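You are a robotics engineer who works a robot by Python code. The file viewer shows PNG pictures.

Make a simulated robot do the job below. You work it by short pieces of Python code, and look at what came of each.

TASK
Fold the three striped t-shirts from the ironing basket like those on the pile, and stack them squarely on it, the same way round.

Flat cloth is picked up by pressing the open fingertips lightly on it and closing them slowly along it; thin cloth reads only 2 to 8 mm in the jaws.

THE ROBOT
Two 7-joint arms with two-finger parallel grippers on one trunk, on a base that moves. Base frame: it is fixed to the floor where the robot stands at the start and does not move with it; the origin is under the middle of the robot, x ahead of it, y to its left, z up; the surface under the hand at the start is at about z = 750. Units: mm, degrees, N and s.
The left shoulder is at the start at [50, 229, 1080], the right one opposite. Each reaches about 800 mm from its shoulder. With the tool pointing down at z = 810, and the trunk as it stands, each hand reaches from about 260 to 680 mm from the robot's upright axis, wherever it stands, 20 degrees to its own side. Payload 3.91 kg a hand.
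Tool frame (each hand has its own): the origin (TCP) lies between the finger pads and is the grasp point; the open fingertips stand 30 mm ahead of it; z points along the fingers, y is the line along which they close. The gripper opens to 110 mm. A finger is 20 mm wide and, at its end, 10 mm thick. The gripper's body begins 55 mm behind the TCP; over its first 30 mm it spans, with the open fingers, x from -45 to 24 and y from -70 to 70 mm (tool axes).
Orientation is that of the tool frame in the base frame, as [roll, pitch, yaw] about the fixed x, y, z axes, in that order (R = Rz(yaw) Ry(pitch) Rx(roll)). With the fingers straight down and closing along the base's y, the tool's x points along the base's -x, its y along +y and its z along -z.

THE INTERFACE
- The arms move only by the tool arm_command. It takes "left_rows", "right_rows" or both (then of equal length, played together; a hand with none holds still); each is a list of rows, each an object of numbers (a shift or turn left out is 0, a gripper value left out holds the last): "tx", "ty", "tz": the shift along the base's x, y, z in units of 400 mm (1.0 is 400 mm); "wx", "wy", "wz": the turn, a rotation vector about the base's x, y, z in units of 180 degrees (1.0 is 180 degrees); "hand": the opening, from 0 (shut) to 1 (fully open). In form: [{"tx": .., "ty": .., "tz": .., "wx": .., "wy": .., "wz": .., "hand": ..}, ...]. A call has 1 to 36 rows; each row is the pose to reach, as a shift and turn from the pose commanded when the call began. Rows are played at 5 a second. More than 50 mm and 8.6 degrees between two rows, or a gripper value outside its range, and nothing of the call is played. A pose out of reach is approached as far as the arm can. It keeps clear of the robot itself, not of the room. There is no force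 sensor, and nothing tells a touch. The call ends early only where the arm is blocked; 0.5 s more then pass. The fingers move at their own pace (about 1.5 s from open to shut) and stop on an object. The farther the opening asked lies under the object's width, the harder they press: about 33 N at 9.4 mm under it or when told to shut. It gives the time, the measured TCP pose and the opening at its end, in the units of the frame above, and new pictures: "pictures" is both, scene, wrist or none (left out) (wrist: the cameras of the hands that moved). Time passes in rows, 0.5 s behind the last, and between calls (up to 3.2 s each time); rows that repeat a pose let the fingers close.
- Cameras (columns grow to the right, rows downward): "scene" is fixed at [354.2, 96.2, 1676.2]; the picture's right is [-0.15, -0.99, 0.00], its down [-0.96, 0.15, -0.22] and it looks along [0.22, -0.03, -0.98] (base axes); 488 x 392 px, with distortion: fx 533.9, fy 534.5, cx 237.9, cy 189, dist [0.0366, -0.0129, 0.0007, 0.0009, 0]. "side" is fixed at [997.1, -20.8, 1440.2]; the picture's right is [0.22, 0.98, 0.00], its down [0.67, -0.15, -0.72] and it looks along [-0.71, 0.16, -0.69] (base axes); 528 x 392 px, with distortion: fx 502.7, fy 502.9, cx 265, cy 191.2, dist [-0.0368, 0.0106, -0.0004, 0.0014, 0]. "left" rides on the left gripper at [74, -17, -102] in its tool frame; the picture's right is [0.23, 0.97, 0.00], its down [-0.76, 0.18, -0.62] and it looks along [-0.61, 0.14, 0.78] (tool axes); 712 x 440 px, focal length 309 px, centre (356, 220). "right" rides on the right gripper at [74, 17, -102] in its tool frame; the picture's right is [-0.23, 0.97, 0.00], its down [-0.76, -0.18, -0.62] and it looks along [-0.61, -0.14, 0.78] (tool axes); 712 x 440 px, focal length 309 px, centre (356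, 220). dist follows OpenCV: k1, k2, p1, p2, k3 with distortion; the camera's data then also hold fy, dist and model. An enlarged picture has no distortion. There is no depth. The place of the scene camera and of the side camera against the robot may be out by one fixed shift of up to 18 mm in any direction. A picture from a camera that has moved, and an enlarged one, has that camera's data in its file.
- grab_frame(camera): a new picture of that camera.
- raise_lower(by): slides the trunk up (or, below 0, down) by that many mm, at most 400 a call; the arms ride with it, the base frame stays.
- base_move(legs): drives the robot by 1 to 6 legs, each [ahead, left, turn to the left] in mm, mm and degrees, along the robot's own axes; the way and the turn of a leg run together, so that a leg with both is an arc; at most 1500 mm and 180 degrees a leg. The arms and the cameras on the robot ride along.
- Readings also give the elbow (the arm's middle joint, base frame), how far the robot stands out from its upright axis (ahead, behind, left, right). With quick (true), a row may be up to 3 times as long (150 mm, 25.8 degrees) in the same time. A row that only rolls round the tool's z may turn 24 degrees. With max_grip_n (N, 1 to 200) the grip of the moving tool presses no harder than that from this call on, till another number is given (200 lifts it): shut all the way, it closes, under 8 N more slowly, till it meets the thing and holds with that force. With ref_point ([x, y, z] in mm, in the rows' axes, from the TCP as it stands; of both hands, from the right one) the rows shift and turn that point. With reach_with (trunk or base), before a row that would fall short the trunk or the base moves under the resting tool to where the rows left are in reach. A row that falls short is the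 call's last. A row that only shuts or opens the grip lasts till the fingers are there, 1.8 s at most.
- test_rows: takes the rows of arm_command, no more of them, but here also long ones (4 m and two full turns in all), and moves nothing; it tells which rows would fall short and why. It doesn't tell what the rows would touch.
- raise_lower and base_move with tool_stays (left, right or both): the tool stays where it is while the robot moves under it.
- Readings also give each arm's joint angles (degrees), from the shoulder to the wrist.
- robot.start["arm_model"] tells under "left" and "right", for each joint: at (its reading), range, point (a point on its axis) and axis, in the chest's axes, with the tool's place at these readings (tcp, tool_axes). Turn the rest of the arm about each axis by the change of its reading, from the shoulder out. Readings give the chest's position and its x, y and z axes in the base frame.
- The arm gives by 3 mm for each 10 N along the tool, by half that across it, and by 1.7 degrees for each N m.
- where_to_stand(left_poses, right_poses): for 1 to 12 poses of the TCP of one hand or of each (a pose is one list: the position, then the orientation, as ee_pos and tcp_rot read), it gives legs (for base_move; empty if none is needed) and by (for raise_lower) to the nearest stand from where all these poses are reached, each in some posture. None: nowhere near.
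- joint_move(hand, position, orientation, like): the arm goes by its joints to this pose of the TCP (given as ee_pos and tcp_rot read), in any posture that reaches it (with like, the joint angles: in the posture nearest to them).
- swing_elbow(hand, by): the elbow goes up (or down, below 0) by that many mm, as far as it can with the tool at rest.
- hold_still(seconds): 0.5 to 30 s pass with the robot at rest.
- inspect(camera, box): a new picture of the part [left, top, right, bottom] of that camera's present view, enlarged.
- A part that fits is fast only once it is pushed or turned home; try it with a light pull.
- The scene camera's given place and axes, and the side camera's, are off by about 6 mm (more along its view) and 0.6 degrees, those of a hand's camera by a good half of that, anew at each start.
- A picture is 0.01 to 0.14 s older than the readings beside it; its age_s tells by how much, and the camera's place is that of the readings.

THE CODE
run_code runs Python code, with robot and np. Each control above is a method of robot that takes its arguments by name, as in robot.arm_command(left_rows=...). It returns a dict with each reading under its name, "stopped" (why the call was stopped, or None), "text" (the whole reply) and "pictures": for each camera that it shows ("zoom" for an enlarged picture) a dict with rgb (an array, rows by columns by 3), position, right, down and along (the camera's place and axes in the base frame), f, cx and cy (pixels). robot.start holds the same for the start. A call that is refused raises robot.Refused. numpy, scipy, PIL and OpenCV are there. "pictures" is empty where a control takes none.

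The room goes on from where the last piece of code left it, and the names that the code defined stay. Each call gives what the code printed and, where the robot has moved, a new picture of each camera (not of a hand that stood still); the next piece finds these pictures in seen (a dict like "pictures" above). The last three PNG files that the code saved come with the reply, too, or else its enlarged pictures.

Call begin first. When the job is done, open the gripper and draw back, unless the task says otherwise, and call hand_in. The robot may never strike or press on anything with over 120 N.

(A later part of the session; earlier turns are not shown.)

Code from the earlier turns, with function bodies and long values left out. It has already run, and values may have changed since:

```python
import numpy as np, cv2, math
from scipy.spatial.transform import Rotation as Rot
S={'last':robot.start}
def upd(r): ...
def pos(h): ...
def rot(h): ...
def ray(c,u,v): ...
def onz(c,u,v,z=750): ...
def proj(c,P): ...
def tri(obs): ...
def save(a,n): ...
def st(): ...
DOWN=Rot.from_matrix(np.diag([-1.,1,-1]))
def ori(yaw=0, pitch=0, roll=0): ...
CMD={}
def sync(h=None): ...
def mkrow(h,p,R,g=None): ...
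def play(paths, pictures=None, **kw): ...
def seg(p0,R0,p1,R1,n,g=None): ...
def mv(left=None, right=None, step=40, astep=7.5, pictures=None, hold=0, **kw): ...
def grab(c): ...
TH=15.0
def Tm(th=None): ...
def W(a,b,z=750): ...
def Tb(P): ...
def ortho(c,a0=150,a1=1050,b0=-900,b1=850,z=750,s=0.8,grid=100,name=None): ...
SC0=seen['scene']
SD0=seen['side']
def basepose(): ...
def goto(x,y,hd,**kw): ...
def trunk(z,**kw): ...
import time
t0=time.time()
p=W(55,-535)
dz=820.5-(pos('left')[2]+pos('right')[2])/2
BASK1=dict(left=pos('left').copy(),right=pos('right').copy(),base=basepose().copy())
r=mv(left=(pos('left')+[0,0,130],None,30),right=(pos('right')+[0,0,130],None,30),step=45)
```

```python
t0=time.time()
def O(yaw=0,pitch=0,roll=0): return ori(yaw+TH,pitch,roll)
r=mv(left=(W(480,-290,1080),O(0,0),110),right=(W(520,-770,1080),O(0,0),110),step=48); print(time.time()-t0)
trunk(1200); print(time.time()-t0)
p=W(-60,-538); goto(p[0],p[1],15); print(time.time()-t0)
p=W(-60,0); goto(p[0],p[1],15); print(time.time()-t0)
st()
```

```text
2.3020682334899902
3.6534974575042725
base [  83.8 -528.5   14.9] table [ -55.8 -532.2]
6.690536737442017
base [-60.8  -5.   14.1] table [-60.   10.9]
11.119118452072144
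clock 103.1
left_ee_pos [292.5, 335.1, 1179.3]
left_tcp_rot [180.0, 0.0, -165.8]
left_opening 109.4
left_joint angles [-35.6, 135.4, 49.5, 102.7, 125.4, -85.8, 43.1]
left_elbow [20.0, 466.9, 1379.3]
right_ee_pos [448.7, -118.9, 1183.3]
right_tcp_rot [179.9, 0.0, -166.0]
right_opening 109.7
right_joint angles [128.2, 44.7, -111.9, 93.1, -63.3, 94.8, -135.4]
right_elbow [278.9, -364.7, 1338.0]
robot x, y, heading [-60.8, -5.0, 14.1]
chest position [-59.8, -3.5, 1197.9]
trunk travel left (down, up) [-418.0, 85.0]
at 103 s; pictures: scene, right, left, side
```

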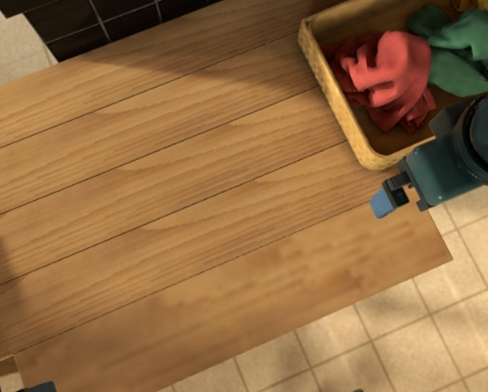

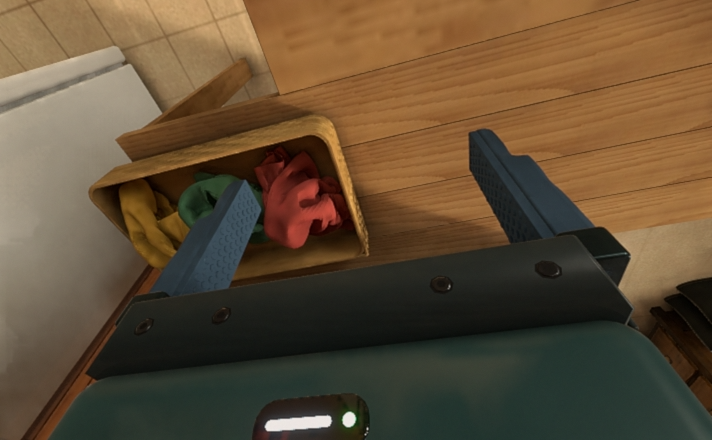

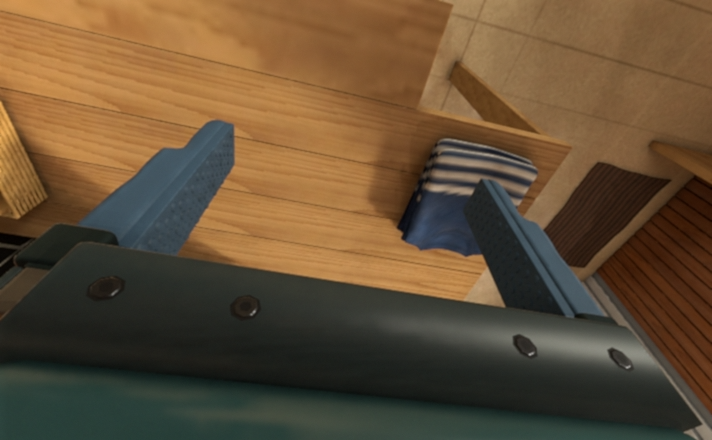

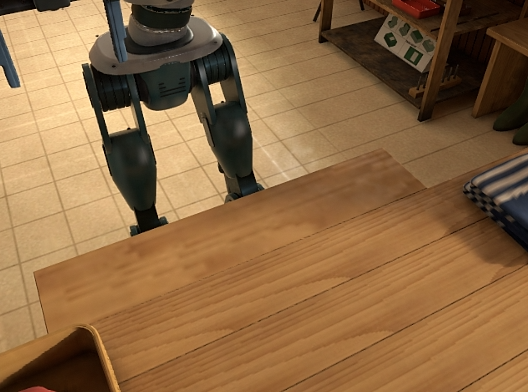

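```python
AM=robot.start['arm_model']
def fk(h,q,full=False):
    m=AM[h]; R=np.eye(3); t=np.zeros(3); pts=[]
    for i in range(7):
        p=np.array(m['point'][i]); ax=np.array(m['axis'][i]); ax=ax/np.linalg.norm(ax)
        pts.append(R@p+t)
        Ri=Rot.from_rotvec(ax*np.radians(q[i]-m['at'][i])).as_matrix()
        t=R@(p-Ri@p)+t; R=R@Ri
    P=R@np.array(m['tcp'])+t; Rt=R@np.array(m['tool_axes']).T
    return (P,Rt,pts) if full else (P,Rt)
from scipy.optimize import least_squares
def ik(h,P,Rm,q0,w=0.02):
    rg=np.array(AM[h]['range']); q0=np.array(q0,float)
    def f(q):
        p,R=fk(h,q); return np.r_[p-P,300*Rot.from_matrix(R@Rm.T).as_rotvec(),w*(q-q0)]
    s=least_squares(f,np.clip(q0,rg[:,0]+1,rg[:,1]-1),bounds=(rg[:,0],rg[:,1]))
    return s.x,np.linalg.norm(s.fun[:6])
for h,sg in (('left',1),('right',-1)):
    print(h,fk(h,S['last'][h+'_joint angles'])[0], Tb(pos(h)-np.array(S['last']['chest position'])))
    for q0 in ([70,35,-80,90,100,-80,0],[70,35,-80,90,-80,80,0]):
        for P in ([430,sg*230,-50],[450,sg*150,-330],[300,sg*200,-330]):
            q,e=ik(h,np.array(P,float),DOWN.as_matrix(),q0); print(P,q,round(e,1),fk(h,q,True)[2][3])
```

```text
left [425.2 242.2 -19.6] [427.9 235.9 -18.6]
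[430, 230, -50] [  99.3   50.4  -76.   104.6  101.6 -108.9   56.8] 0.0 [258.7 455.6  39.2]
[450, 150, -330] [ 67.5  37.3 -85.7  97.8  70.9 -83.2  61. ] 0.0 [289.6 400.8 -97.9]
[300, 200, -330] [ 54.9  57.9 -83.6 131.3  60.7 -84.7  73.8] 0.0 [ 199.9  481.  -102.5]
[430, 230, -50] [  92.9   49.1  -67.6  104.5  -81.4  113.3 -122.4] 0.0 [266.3 451.1  18.7]
[450, 150, -330] [  77.5   36.9  -99.    97.8 -102.5   75.2 -116.7] 0.0 [302.8 399.4 -59.2]
[300, 200, -330] [  74.7   57.  -105.5  131.3 -115.7   75.  -101.1] 0.0 [226.8 478.6 -53.8]
right [ 463.6 -237.4  -16.7] [ 461.3 -243.1  -14.6]
[430, -230, -50] [  99.3   50.4  -76.   104.6  101.6 -108.8   56.8] 0.0 [ 258.8 -455.7   39.2]
[450, -150, -330] [ 67.4  37.3 -85.7  97.8  70.9 -83.2  61. ] 0.0 [ 289.6 -400.8  -97.9]
[300, -200, -330] [ 54.9  57.9 -83.6 131.3  60.6 -84.7  73.8] 0.0 [ 199.9 -481.  -102.5]
[430, -230, -50] [  92.9   49.1  -67.6  104.5  -81.4  113.3 -122.4] 0.0 [ 266.3 -451.2   18.7]
[450, -150, -330] [  77.5   36.9  -99.    97.8 -102.5   75.2 -116.7] 0.0 [ 302.9 -399.5  -59.2]
[300, -200, -330] [  74.8   57.  -105.6  131.3 -115.7   75.  -101.1] 0.0 [ 226.9 -478.6  -53.8]
at 103 s; pictures: none, as the robot has not moved
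```

```python
def jm(h,P,R,like):
    r=upd(robot.joint_move(hand=h,position=[float(x) for x in P],orientation=[float(x) for x in R.as_euler('xyz',degrees=True)],like=[float(x) for x in like])); sync(); return r
t0=time.time()
jm('right',W(400,-260,1130),O(0,0),[105,45,-90,100,105,-95,45]); 
jm('left',W(400,280,1130),O(0,0),[105,45,-90,100,105,-95,45]); st(); print(time.time()-t0)
```

```text
clock 113.6
left_ee_pos [314.1, 373.7, 1128.2]
left_tcp_rot [179.9, 0.0, -165.1]
left_opening 109.4
left_joint angles [104.7, 54.9, -87.8, 99.7, 100.8, -102.6, 46.8]
left_elbow [55.5, 513.6, 1251.1]
right_ee_pos [452.2, -147.1, 1129.4]
right_tcp_rot [-179.8, 0.0, -165.0]
right_opening 109.7
right_joint angles [104.8, 52.9, -88.2, 98.2, 100.8, -102.2, 45.8]
right_elbow [294.1, -392.3, 1254.9]
robot x, y, heading [-60.8, -5.2, 14.1]
chest position [-59.3, -3.4, 1201.1]
trunk travel left (down, up) [-418.0, 85.0]
9.352307319641113
at 114 s; pictures: scene, right, left, side
```

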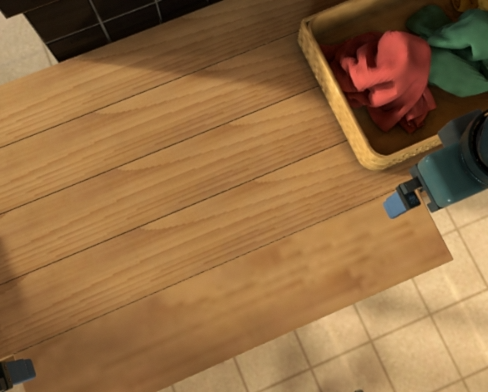

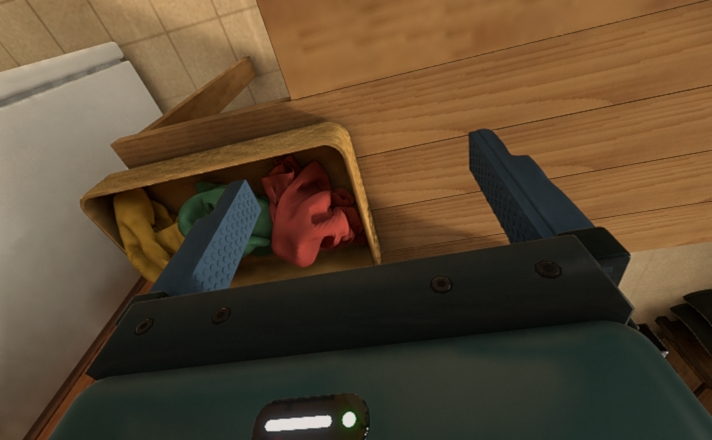

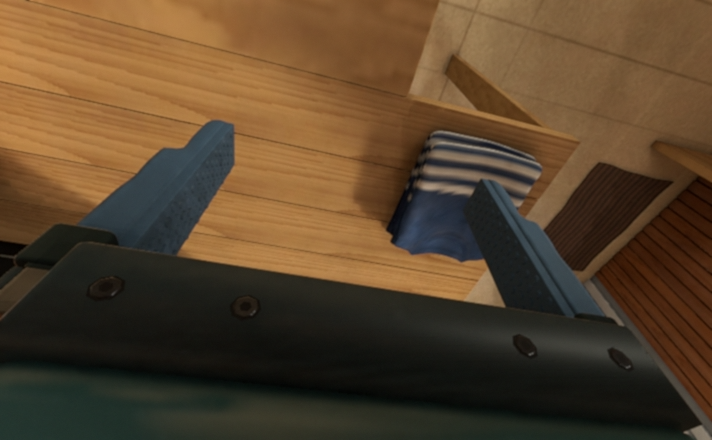

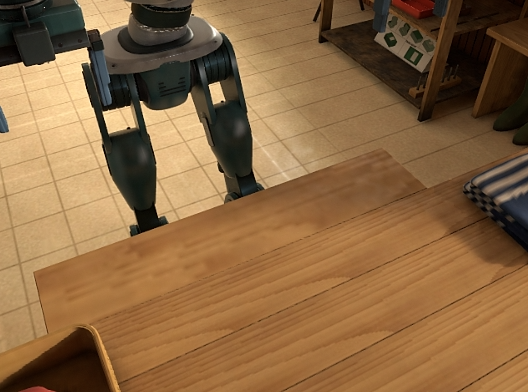

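```python
t0=time.time()
p=W(60,200); goto(p[0],p[1],15); trunk(1120)
r=mv(left=(W(540,510,1020),O(0,-10),110),pictures='wrist'); PL=[r['pictures']['left']]
r=mv(left=(W(620,380,900),O(80,20),110),pictures='wrist'); PL+=[r['pictures']['left']]
r=mv(left=(W(420,510,900),O(0,20),110),pictures='wrist'); PL+=[r['pictures']['left']]
st(); print(time.time()-t0)
save(np.hstack([ortho(c,a0=430,a1=800,b0=370,b1=680,z=800,s=1.5,grid=50) for c in PL]),'o1.png')
save(np.hstack([PL[1]['rgb'][::-1,::-1],PL[2]['rgb'][::-1,::-1]]),'o2.png')
```

```text
base [  8.9 212.7  15.1] table [ 63.6 203.1]
clock 124.5
left_ee_pos [274.5, 598.9, 900.3]
left_tcp_rot [180.0, 19.9, -165.1]
left_opening 109.4
left_joint angles [97.1, 84.2, -107.6, 137.3, 65.9, -70.9, 57.2]
left_elbow [-35.3, 751.1, 1124.0]
right_ee_pos [524.7, 72.6, 1048.8]
right_tcp_rot [-179.9, 0.2, -164.2]
right_opening 109.7
right_joint angles [104.6, 53.0, -88.1, 98.2, 100.7, -102.1, 45.9]
right_elbow [367.4, -176.4, 1172.2]
robot x, y, heading [9.0, 213.0, 15.1]
chest position [9.9, 208.6, 1120.5]
trunk travel left (down, up) [-340.0, 163.0]
16.483600854873657
at 124 s; pictures: scene, right, left, side, o1.png, o2.png
```

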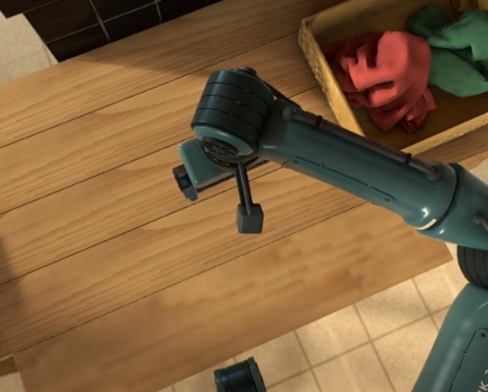

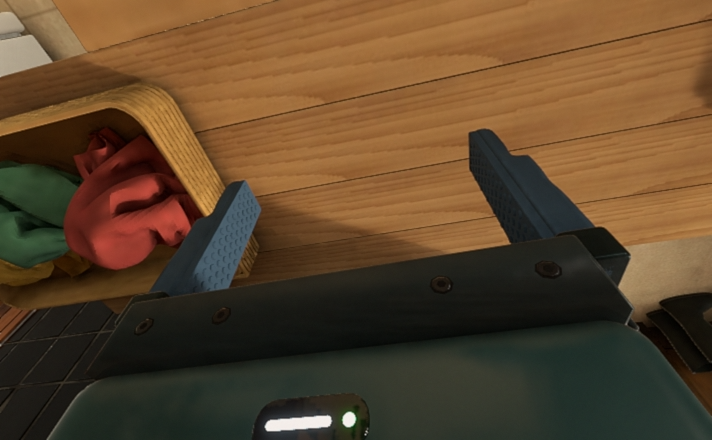

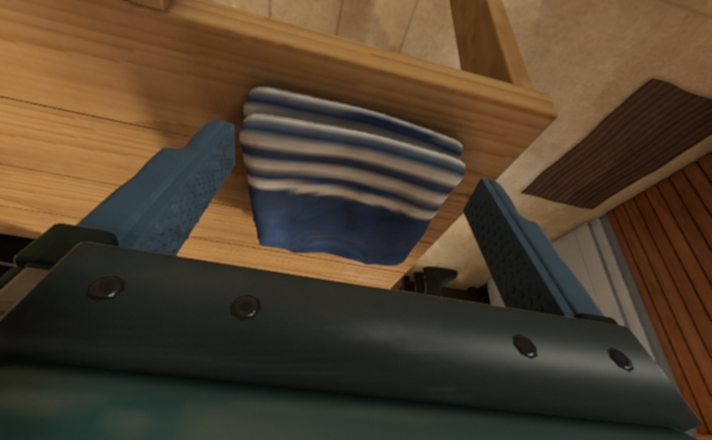

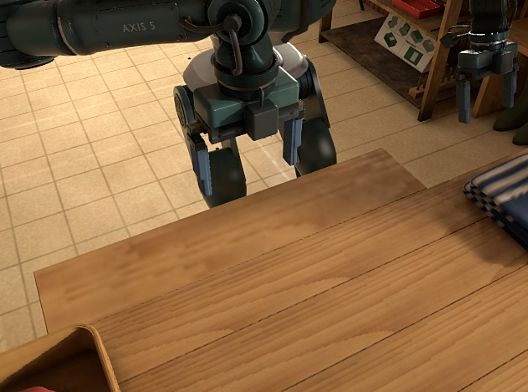

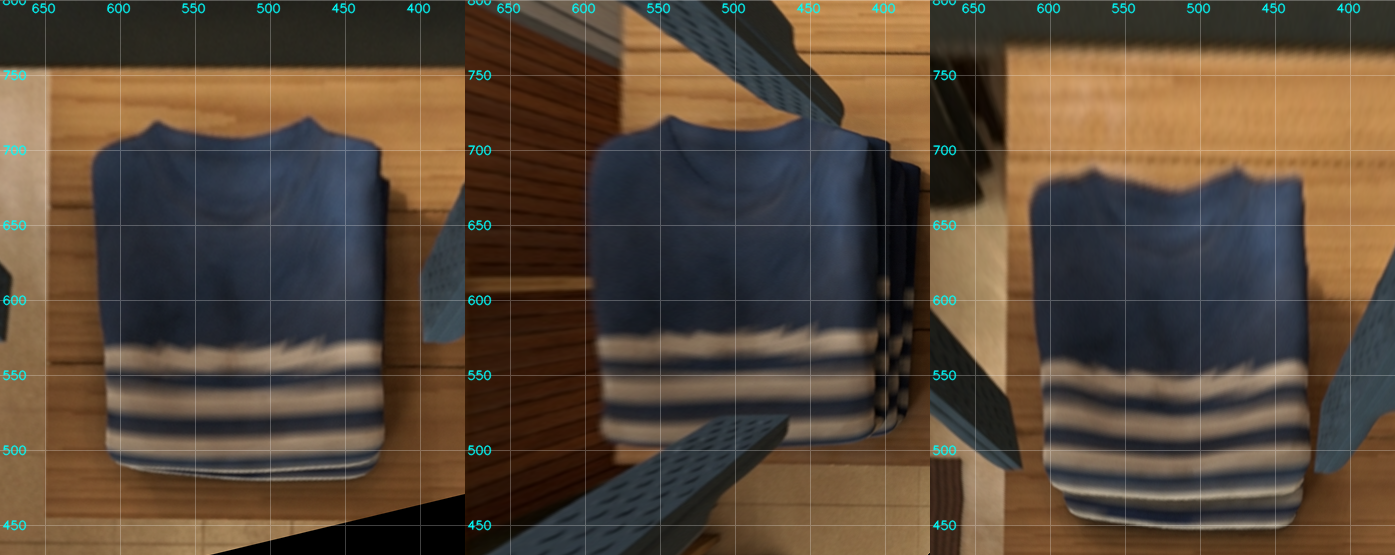

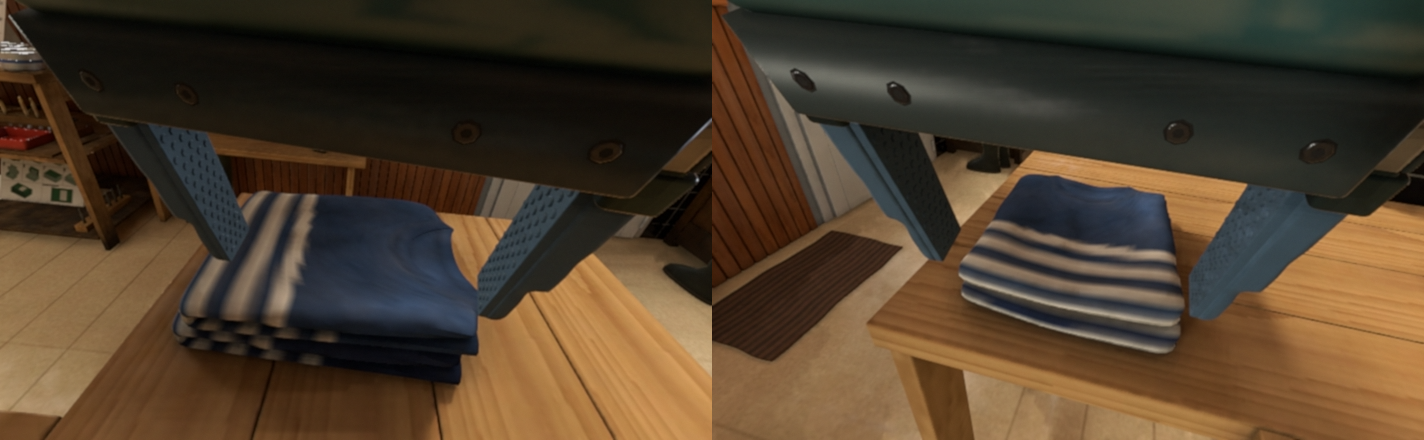

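```python
t0=time.time()
r=mv(left=(W(480,440,1000),O(0,0),110))
p=W(90,0); goto(p[0],p[1],15)
r=mv(left=(W(480,180,800),O(0,0),60),right=(W(480,-140,800),O(0,0),60))
for z in (788,784,781,778,775):
    r=mv(left=(W(480,180,z),O(0,0),60),right=(W(480,-140,z),O(0,0),60))
    print(z,Tb(pos('left')),Tb(pos('right')))
r=mv(left=(W(480,180,786),O(0,0),60),right=(W(480,-140,786),O(0,0),60),pictures='both')
st(); print(time.time()-t0)
for cn in ('scene','side'):
    c=r['pictures'][cn]; im=cv2.resize(c['rgb'],None,fx=3,fy=3,interpolation=cv2.INTER_CUBIC)
    for h in ('left','right'):
        for sy in (-1,1):
          for sx in (-1,1):
            P=pos(h)+rot(h).apply([sx*10,sy*30,30]); u,v=proj(c,P)[0]
            cv2.circle(im,(int(u*3+1),int(v*3+1)),2,(255,0,0),-1)
    save(im,cn+'.png')
```

```text
base [89.8 19.5 15.3] table [91.8 -4.4]
788 [479.9 180.  787.5] [ 481.5 -139.2  786.2]
784 [480.2 181.2 782. ] [ 482.2 -139.8  782.6]
781 [479.5 180.  780.1] [ 480.1 -139.9  780.8]
778 [479.5 179.6 780.1] [ 480.  -140.   779.5]
775 [479.5 179.6 780.1] [ 479.9 -140.   779.5]
clock 135.0
left_ee_pos [417.1, 299.0, 786.1]
left_tcp_rot [180.0, 0.0, -164.9]
left_opening 59.2
left_joint angles [86.0, 45.6, -112.7, 112.4, 77.0, -67.7, 69.9]
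left_elbow [242.4, 515.9, 1092.5]
right_ee_pos [499.9, -11.5, 785.0]
right_tcp_rot [179.7, -0.3, -165.3]
right_opening 60.1
right_joint angles [77.8, 38.8, -102.5, 110.3, 73.9, -74.7, 75.0]
right_elbow [479.5, -296.0, 1058.3]
robot x, y, heading [90.0, 19.2, 15.3]
chest position [87.8, 17.7, 1117.8]
trunk travel left (down, up) [-337.0, 166.0]
15.957894086837769
Traceback (most recent call last):
  File "code22", line 12, in <module>
    c=r['pictures'][cn]; im=cv2.resize(c['rgb'],None,fx=3,fy=3,interpolation=cv2.INTER_CUBIC)
      ~~~~~~~~~~~~~^^^^
KeyError: 'side'
at 135 s; pictures: scene, right, left, side, scene.png
```

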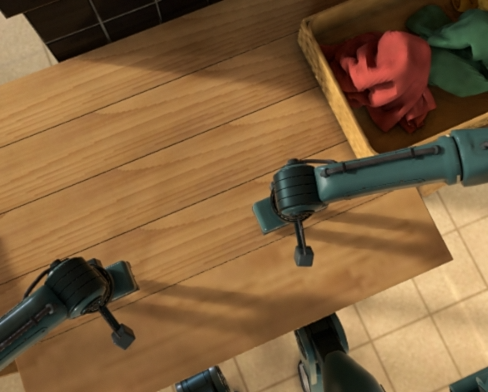

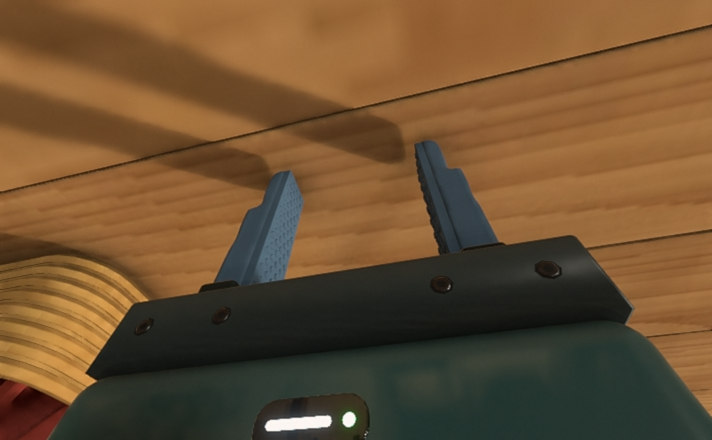

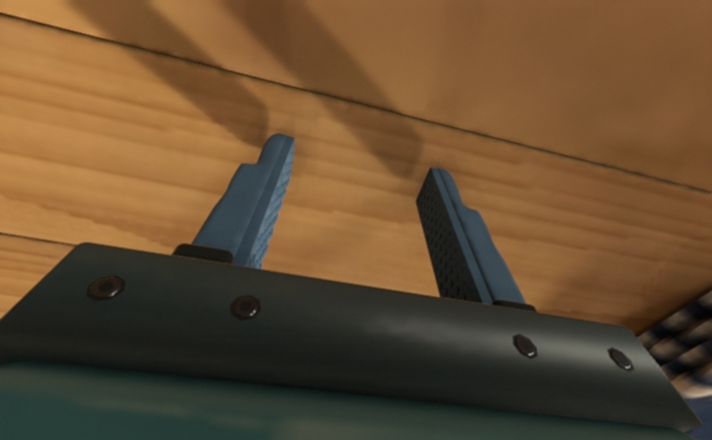

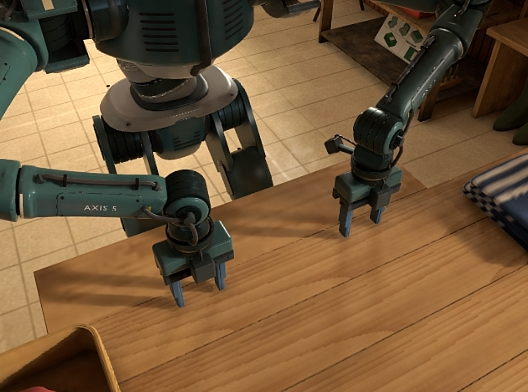

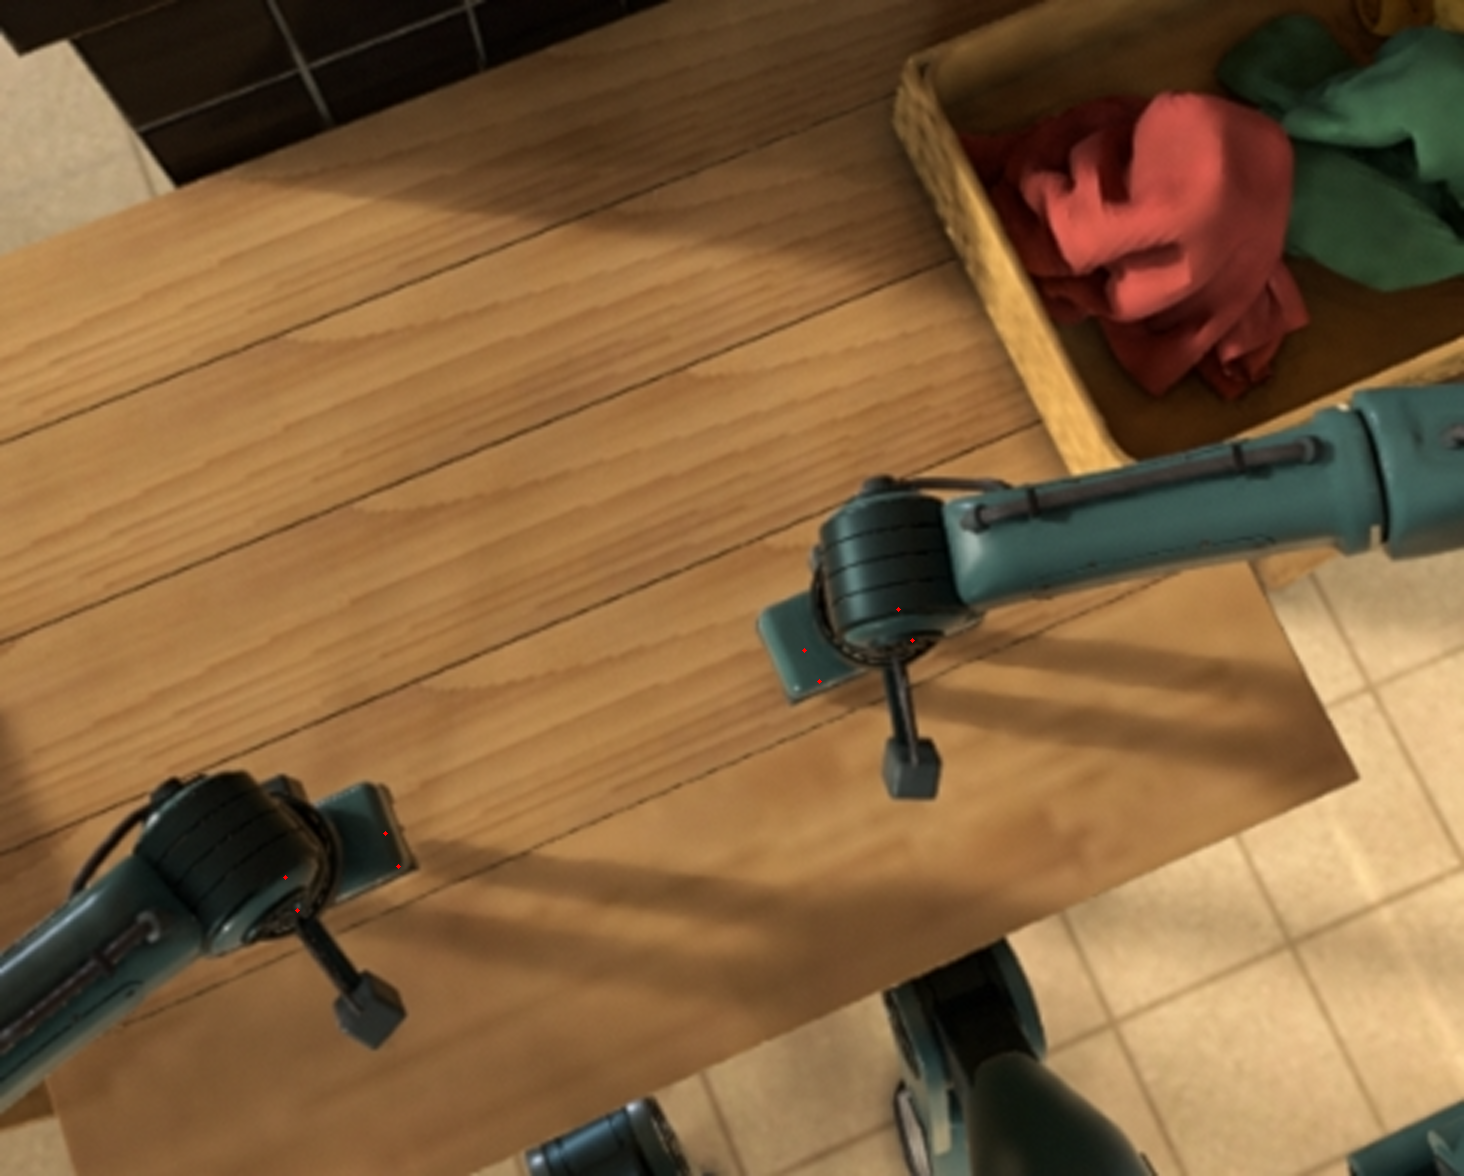

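```python
for n,pts in (('left',[(0,14),(350,107),(710,191)]),('right',[(0,192),(350,111),(710,27),(600,247)])):
    for u,v in pts: print(n,Tb(onz(seen[n],u,v)))
r=mv(left=(W(380,300,950),O(0,-20),110),right=(W(380,-280,950),O(0,-20),110),pictures='wrist')
cl,cr=r['pictures']['left'],r['pictures']['right']
sc,sd=grab('scene'),grab('side')
k=dict(a0=250,a1=520,s=2,grid=50)
top=np.hstack([ortho(cl,b0=220,b1=420,**k),ortho(SC0,b0=220,b1=420,**k),ortho(SD0,b0=220,b1=420,**k)])
bot=np.hstack([ortho(cr,b0=-420,b1=-220,**k),ortho(SC0,b0=-420,b1=-220,**k),ortho(SD0,b0=-420,b1=-220,**k)])
save(np.vstack([top,bot]),'o1.png')
```

```text
left [447.7  37.4 750. ]
left [451.  171.1 750. ]
left [450.  365.8 750. ]
right [ 449.7 -322.4  750. ]
right [ 451.  -134.3  750. ]
right [451.7   5.8 750. ]
right [565.6  -6.7 750. ]
at 137 s; pictures: scene, right, left, side, o1.png
```

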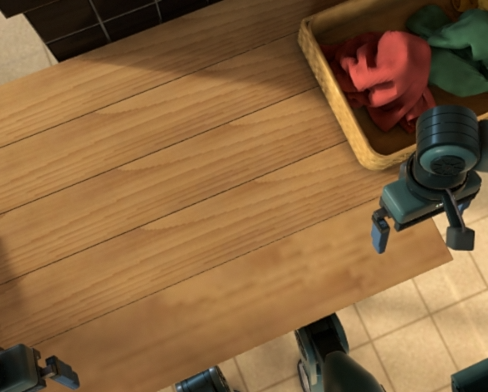

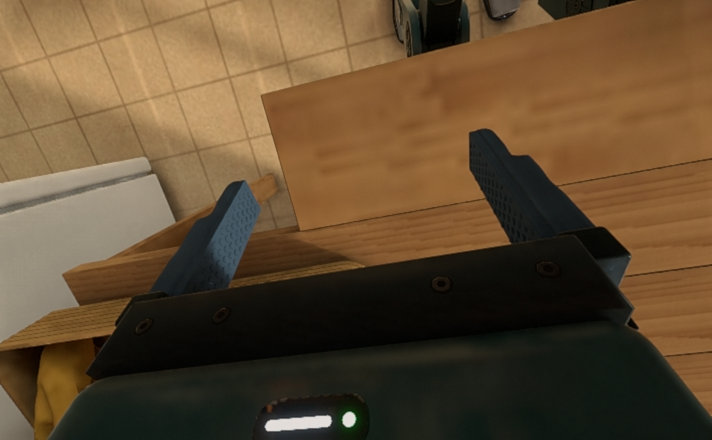

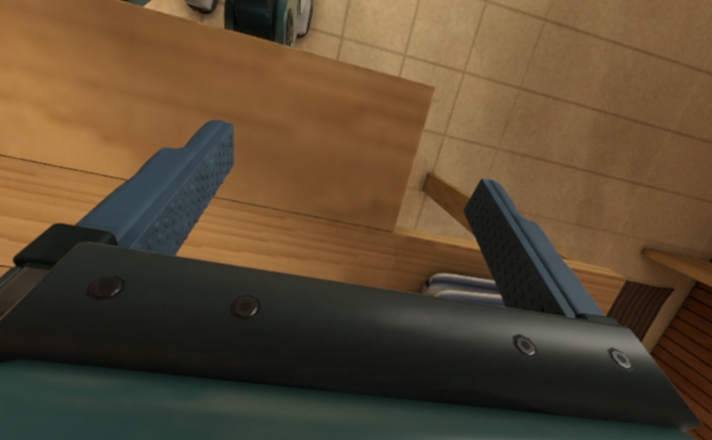

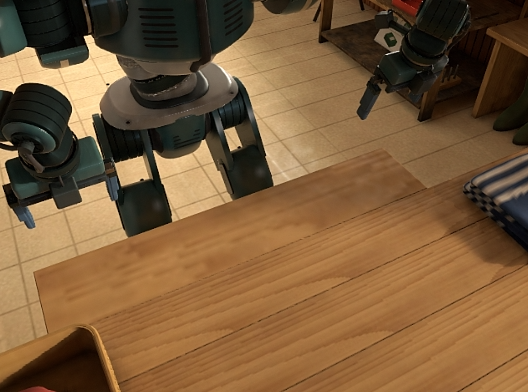

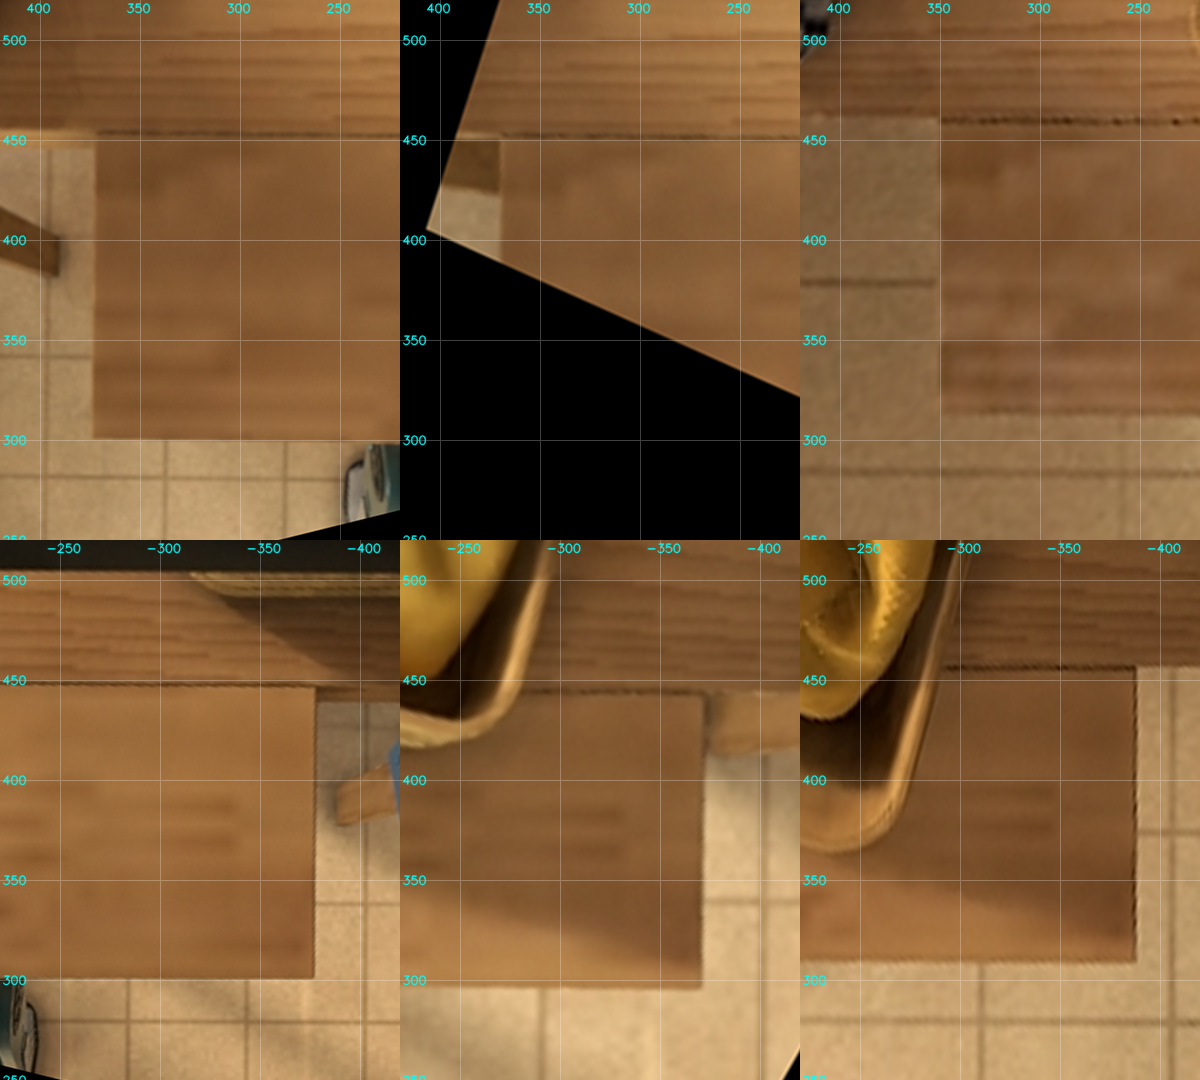

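```python
def fitcam(c,pairs):
    uv=proj(c,[W(*m) for t,m in pairs]); X=np.array([W(*t) for t,m in pairs])
    def mk(x):
        d=dict(c); R=Rot.from_rotvec(np.radians(x[3:]))
        d['position']=np.array(c['position'])+x[:3]
        for k in ('right','down','along'): d[k]=R.apply(c[k])
        return d
    s=least_squares(lambda x:np.r_[(proj(mk(x),X)-uv).ravel(),x[:3]/12,x[3:]/0.6],np.zeros(6)); print(s.x,s.fun)
    d=mk(s.x); return {k:d[k] for k in ('position','right','down','along')}
FIX={'scene':fitcam(SC0,[((453,372),(452,370)),((448,-376),(444,-371)),((301,-376),(296,-371))]),
     'side':fitcam(SD0,[((453,372),(460,350)),((301,372),(313,350)),((448,-376),(456,-388)),((301,-376),(310,-387))])}
def fx(c,n):
    d=dict(c); d.update(FIX.get(n,{})); return d
def grab(n): return fx(robot.grab_frame(camera=n)['pictures'][n],n)
def sn(n): return fx(seen[n],n)
sc=grab('scene')
r=mv(left=(W(420,300,1000),O(0,0),110),right=(W(600,-390,1010),O(0,0),80),pictures='wrist'); cr=r['pictures']['right']
k=dict(a0=480,a1=800,b0=-560,b1=-280,s=2,grid=50,z=850)
save(np.hstack([ortho(sc,**k),ortho(cr,**k)]),'o1.png'); print(Tb(sc['position']),Tb(cr['position']))
```

```text
[ 1.3 -1.9  7.4  0.  -0.1  0.3] [-0.2  0.2  0.6  0.4 -0.4 -0.6  0.1 -0.2  0.6  0.1 -0.2  0.5]
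[-2.6  7.8  5.7  0.2  0.2 -0.1] [ 0.5  0.3 -0.5 -0.3  0.3 -0.4 -0.4  0.3 -0.2  0.6  0.5  0.3  0.4 -0.2]
[ 367.8   -0.9 1683.6] [ 525.1 -372.9 1111.3]
at 139 s; pictures: scene, right, left, side, o1.png
```

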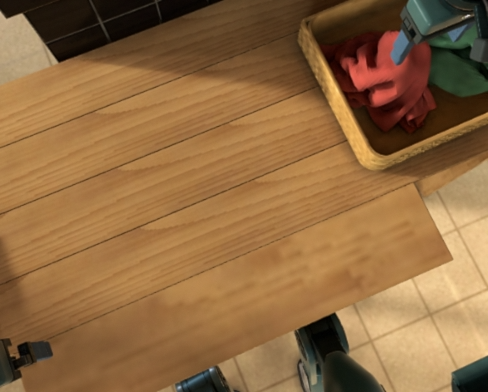

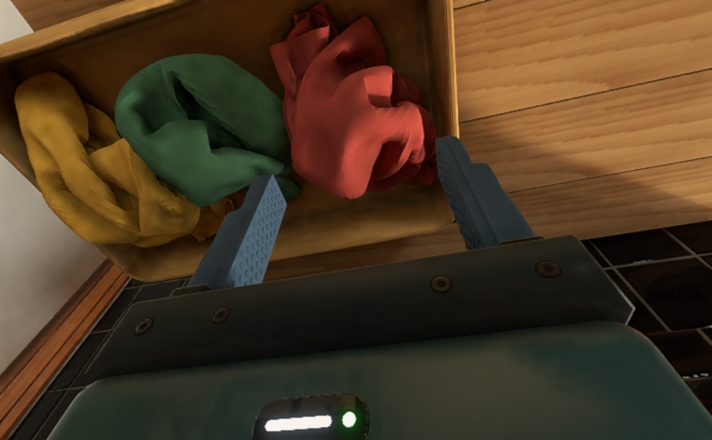

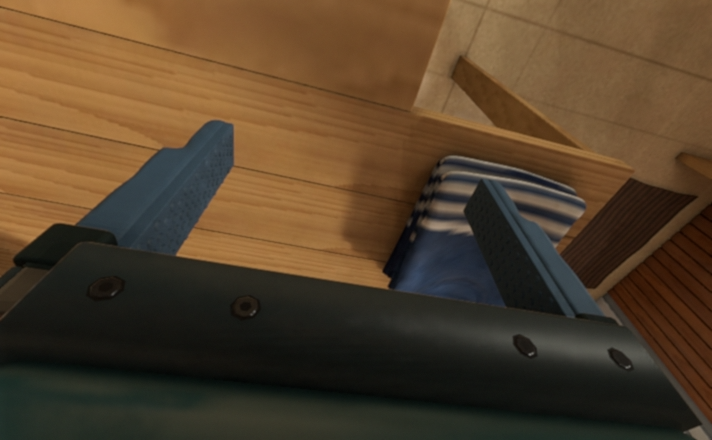

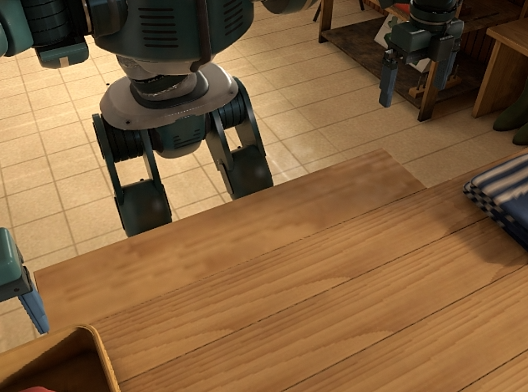

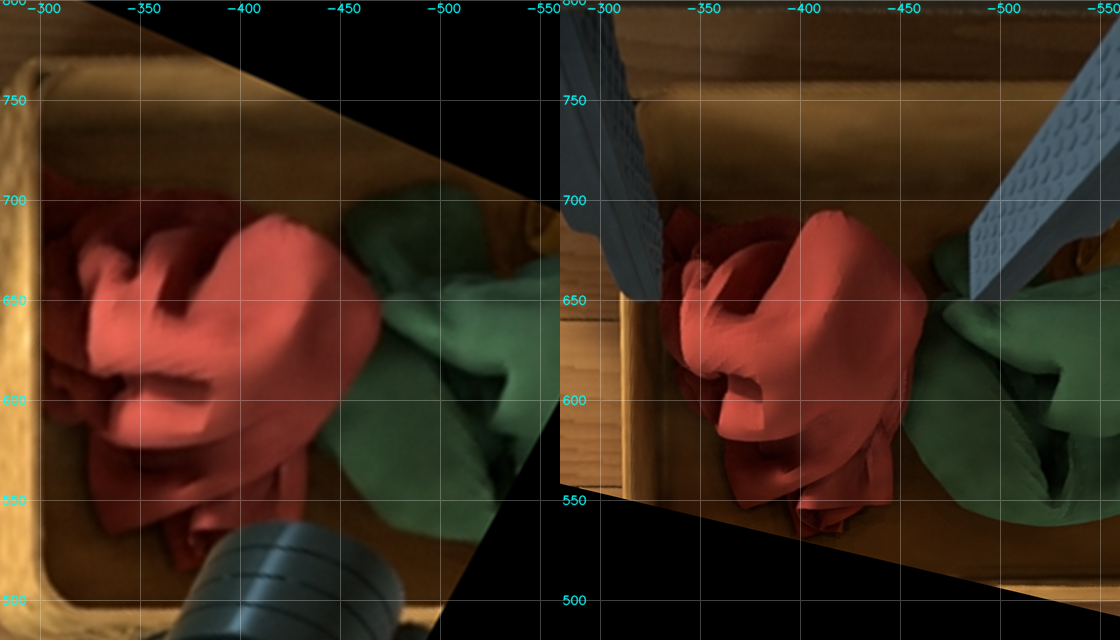

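```python
t0=time.time()
def tick(s=''): print(s,'sim',S['last']['clock'],'wall',round(time.time()-t0),'| L',Tb(pos('left')),S['last']['left_opening'],'R',Tb(pos('right')),S['last']['right_opening'])
def path(h,wps,step=48,astep=8.2):
    # wps: (p,R,g[,n]) one after another from the commanded pose
    p0,R0=CMD[h]; out=[]
    for w in wps:
        p=p0 if w[0] is None else np.array(w[0],float); R=R0 if w[1] is None else w[1]
        n=max(1,math.ceil(np.linalg.norm(p-p0)/step),math.ceil(np.degrees((R*R0.inv()).magnitude())/astep))
        if len(w)>3: n=max(n,w[3])
        out+=seg(p0,R0,p,R,n,w[2]); p0,R0=p,R
    return out
def path2(wl,wr,step=48,astep=8.2):
    a={'left':CMD['left'],'right':CMD['right']}; out={'left':[],'right':[]}
    for ws in zip(wl,wr):
        T={}; n=1
        for h,w in zip(('left','right'),ws):
            p0,R0=a[h]; p=p0 if w[0] is None else np.array(w[0],float); R=R0 if w[1] is None else w[1]
            n=max(n,math.ceil(np.linalg.norm(p-p0)/step),math.ceil(np.degrees((R*R0.inv()).magnitude())/astep),w[3] if len(w)>3 else 1)
            T[h]=(p,R,w[2])
        for h in T:
            out[h]+=seg(*a[h],T[h][0],T[h][1],n,T[h][2]); a[h]=T[h][:2]
    return out
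def test(paths):
    a={h+'_rows':[mkrow(h,*w) for w in pl] for h,pl in paths.items()}
    print(robot.test_rows(**a)['text'])
r=play({'right':path('right',[(W(645,-412,920),O(0,10),70),(W(650,-412,850),O(0,10),70,3),(None,None,0),(W(620,-400,1000),O(0,10),0)])}); tick()
r=trunk(1280); tick()
r=play({'right':path('right',[(W(590,-380,1330),O(0,40),0),(W(560,-50,1380),O(30,60),0)])}); tick(); st()
```

```text
sim 143.2 wall 105 | L [418.9 301.4 998.2] 109.9 R [ 621.2 -404.1 1000.4] 9.6
 sim 145.9 wall 162 | L [ 419.8  300.4 1155.1] 109.9 R [ 621.3 -406.3 1153.4] 9.6
 sim 148.8 wall 205 | L [ 420.5  299.2 1156.3] 109.9 R [ 558.8  -51.1 1384.6] 9.4
clock 148.8
left_ee_pos [328.7, 397.8, 1156.3]
left_tcp_rot [-179.9, -0.3, -164.8]
left_opening 109.9
left_joint angles [109.6, 77.5, -96.8, 128.7, 101.4, -97.1, 51.7]
left_elbow [76.3, 562.0, 1303.5]
right_ee_pos [553.0, 95.3, 1384.6]
right_tcp_rot [179.4, 60.1, -135.6]
right_opening 9.4
right_joint angles [111.5, 38.5, -73.1, 116.2, 71.3, -71.6, 55.6]
right_elbow [468.4, -298.5, 1379.5]
robot x, y, heading [89.9, 19.1, 15.3]
chest position [88.8, 15.9, 1277.7]
trunk travel left (down, up) [-500.0, 3.0]
at 149 s; pictures: scene, right, left, side
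```

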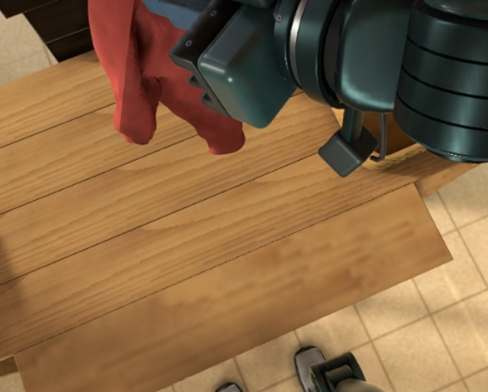

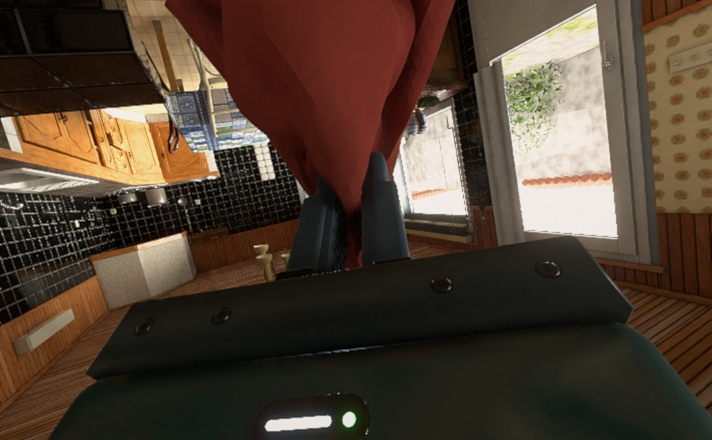

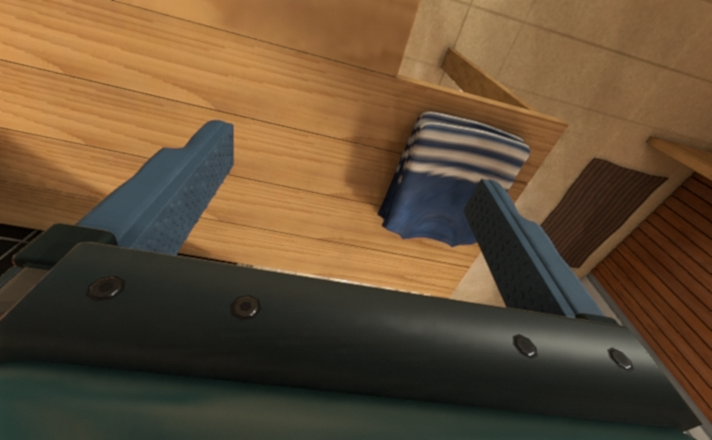

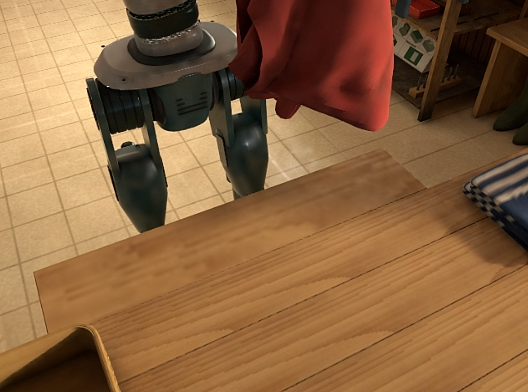

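```python
t0=time.time()
r=mv(left=(W(480,300,1050),O(-60,45),110),right=(W(520,-40,1190),O(30,30),0),step=48,astep=8.4); tick(); st()
save(grab('left')['rgb'][::-1,::-1],'l.png')
z=robot.inspect(camera='side',box=[130,0,450,240])['pictures']['zoom']; save(z['rgb'],'z.png')
```

```text
sim 154.9 wall 61 | L [ 479.2  300.5 1049.4] 109.9 R [ 522.1  -38.4 1189.7] 9.4
clock 154.9
left_ee_pos [385.1, 414.3, 1049.4]
left_tcp_rot [179.9, 45.5, 135.1]
left_opening 109.9
left_joint angles [90.6, 91.6, -109.6, 118.1, 117.7, -38.7, -54.2]
left_elbow [2.7, 554.2, 1270.8]
right_ee_pos [514.3, 98.0, 1189.7]
right_tcp_rot [179.7, 30.2, -134.8]
right_opening 9.4
right_joint angles [100.6, 32.8, -86.3, 119.5, 76.9, -77.4, 59.3]
right_elbow [492.6, -266.0, 1333.5]
robot x, y, heading [89.9, 19.1, 15.3]
chest position [87.7, 18.6, 1279.4]
trunk travel left (down, up) [-500.0, 3.0]
at 156 s; pictures: scene, right, left, side, l.png, z.png
```

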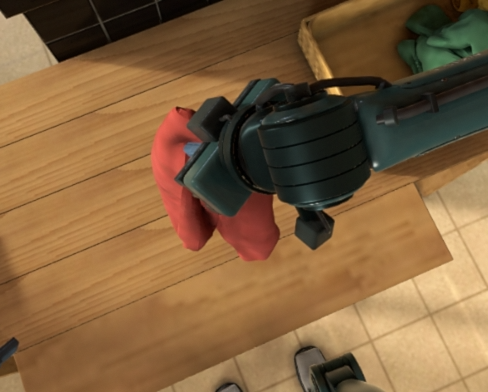

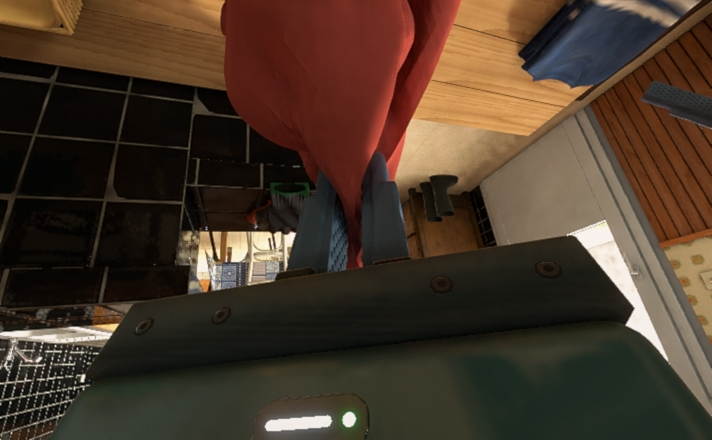

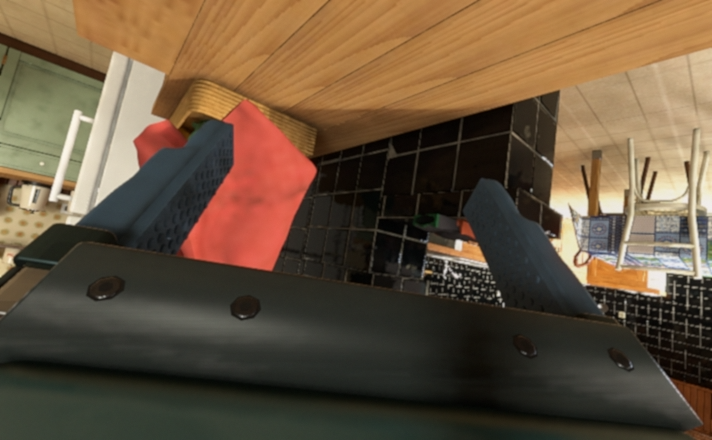

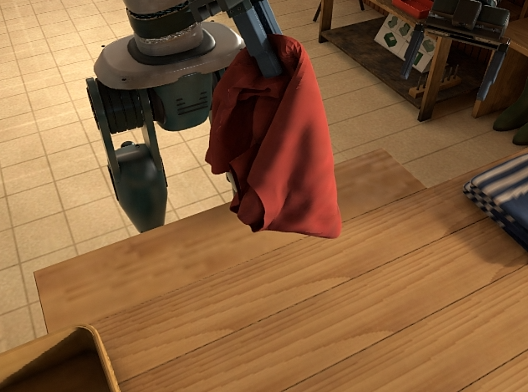

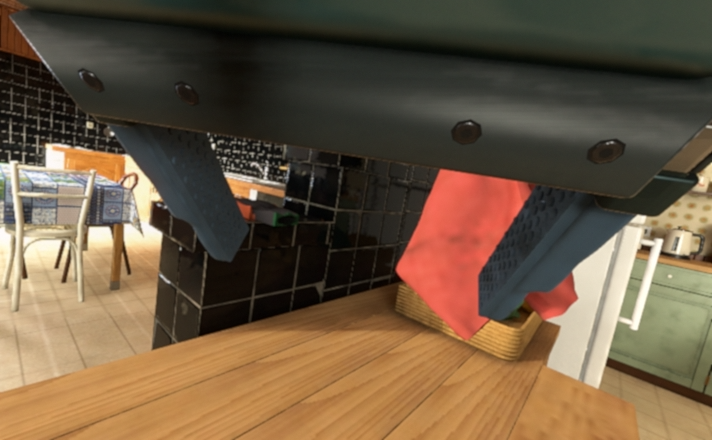

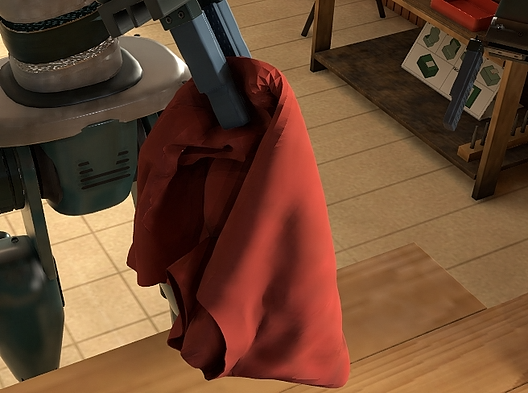

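```python
sd=grab('side'); cl=grab('left'); sc=grab('scene')
for obs in ([(sd,338,236),(cl,245,100)],[(sd,338,236),(cl,317,169)],[(sd,255,231),(cl,317,169)],[(sd,255,231),(cl,245,100)],[(sc,196,250),(cl,245,100)],[(sc,196,250),(sd,338,236)],[(sc,262,260),(cl,137,142)]):
    X,e=tri(obs); print(Tb(X),np.round(e,1))
z=robot.inspect(camera='left',box=[110,70,350,280])['pictures']['zoom']; save(z['rgb'][::-1,::-1],'z.png')
z=robot.inspect(camera='scene',box=[130,80,330,280])['pictures']['zoom']; save(z['rgb'],'z2.png')
```

```text
[532.6  48.1 893. ] [38.9 38.9]
[618.1  19.7 953.4] [1. 1.]
[611.7 -55.3 956.5] [47.6 47.6]
[510.9 -41.1 880.5] [9.5 9.5]
[485.8  25.2 902.8] [15.5 15.5]
[505.3  59.4 821.7] [42.3 42.3]
[413.2 -55.  974.4] [0.9 0.9]
at 156 s; pictures: z.png, z2.png
```

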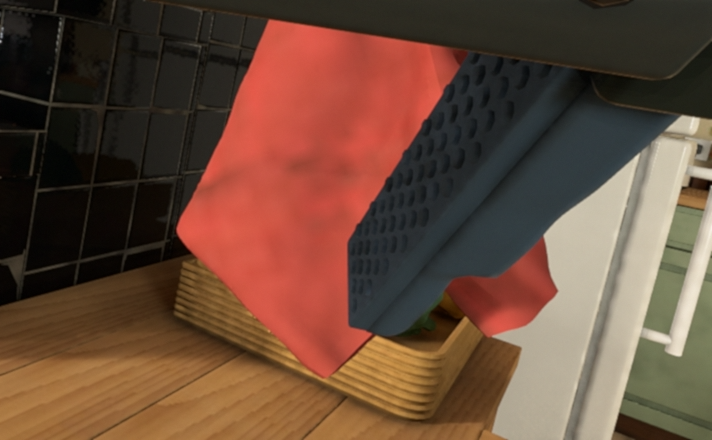

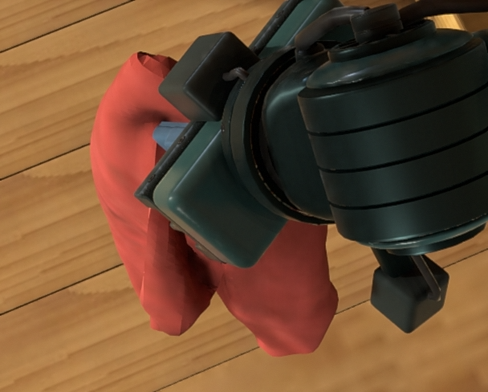

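```python
t0=time.time()
r=play(path2([(W(420,420,1080),O(-20,10),110),(None,None,110),(None,None,110)],
             [(W(540,-130,1060),O(10,10),0),(W(540,-20,930),O(10,10),0),(W(540,110,850),O(10,10),0)])); tick()
r=play({'right':path('right',[(None,None,70),(W(520,110,960),None,70),(W(400,-260,1100),O(0,0),70)])}); tick()
def top(name='o1.png',z=755,**k):
    kk=dict(a0=250,a1=950,b0=-380,b1=420,s=1.4,grid=50); kk.update(k)
    c=grab('scene'); S['sc']=c; return ortho(c,z=z,name=name,**kk)
top();
```

```text
sim 159.9 wall 48 | L [ 420.5  420.4 1082. ] 109.9 R [539.  115.6 850.9] 9.4
 sim 164.0 wall 82 | L [ 420.5  420.4 1082.1] 109.9 R [ 394.8 -256.8 1101.6] 69.8
at 164 s; pictures: scene, right, left, side, o1.png
```

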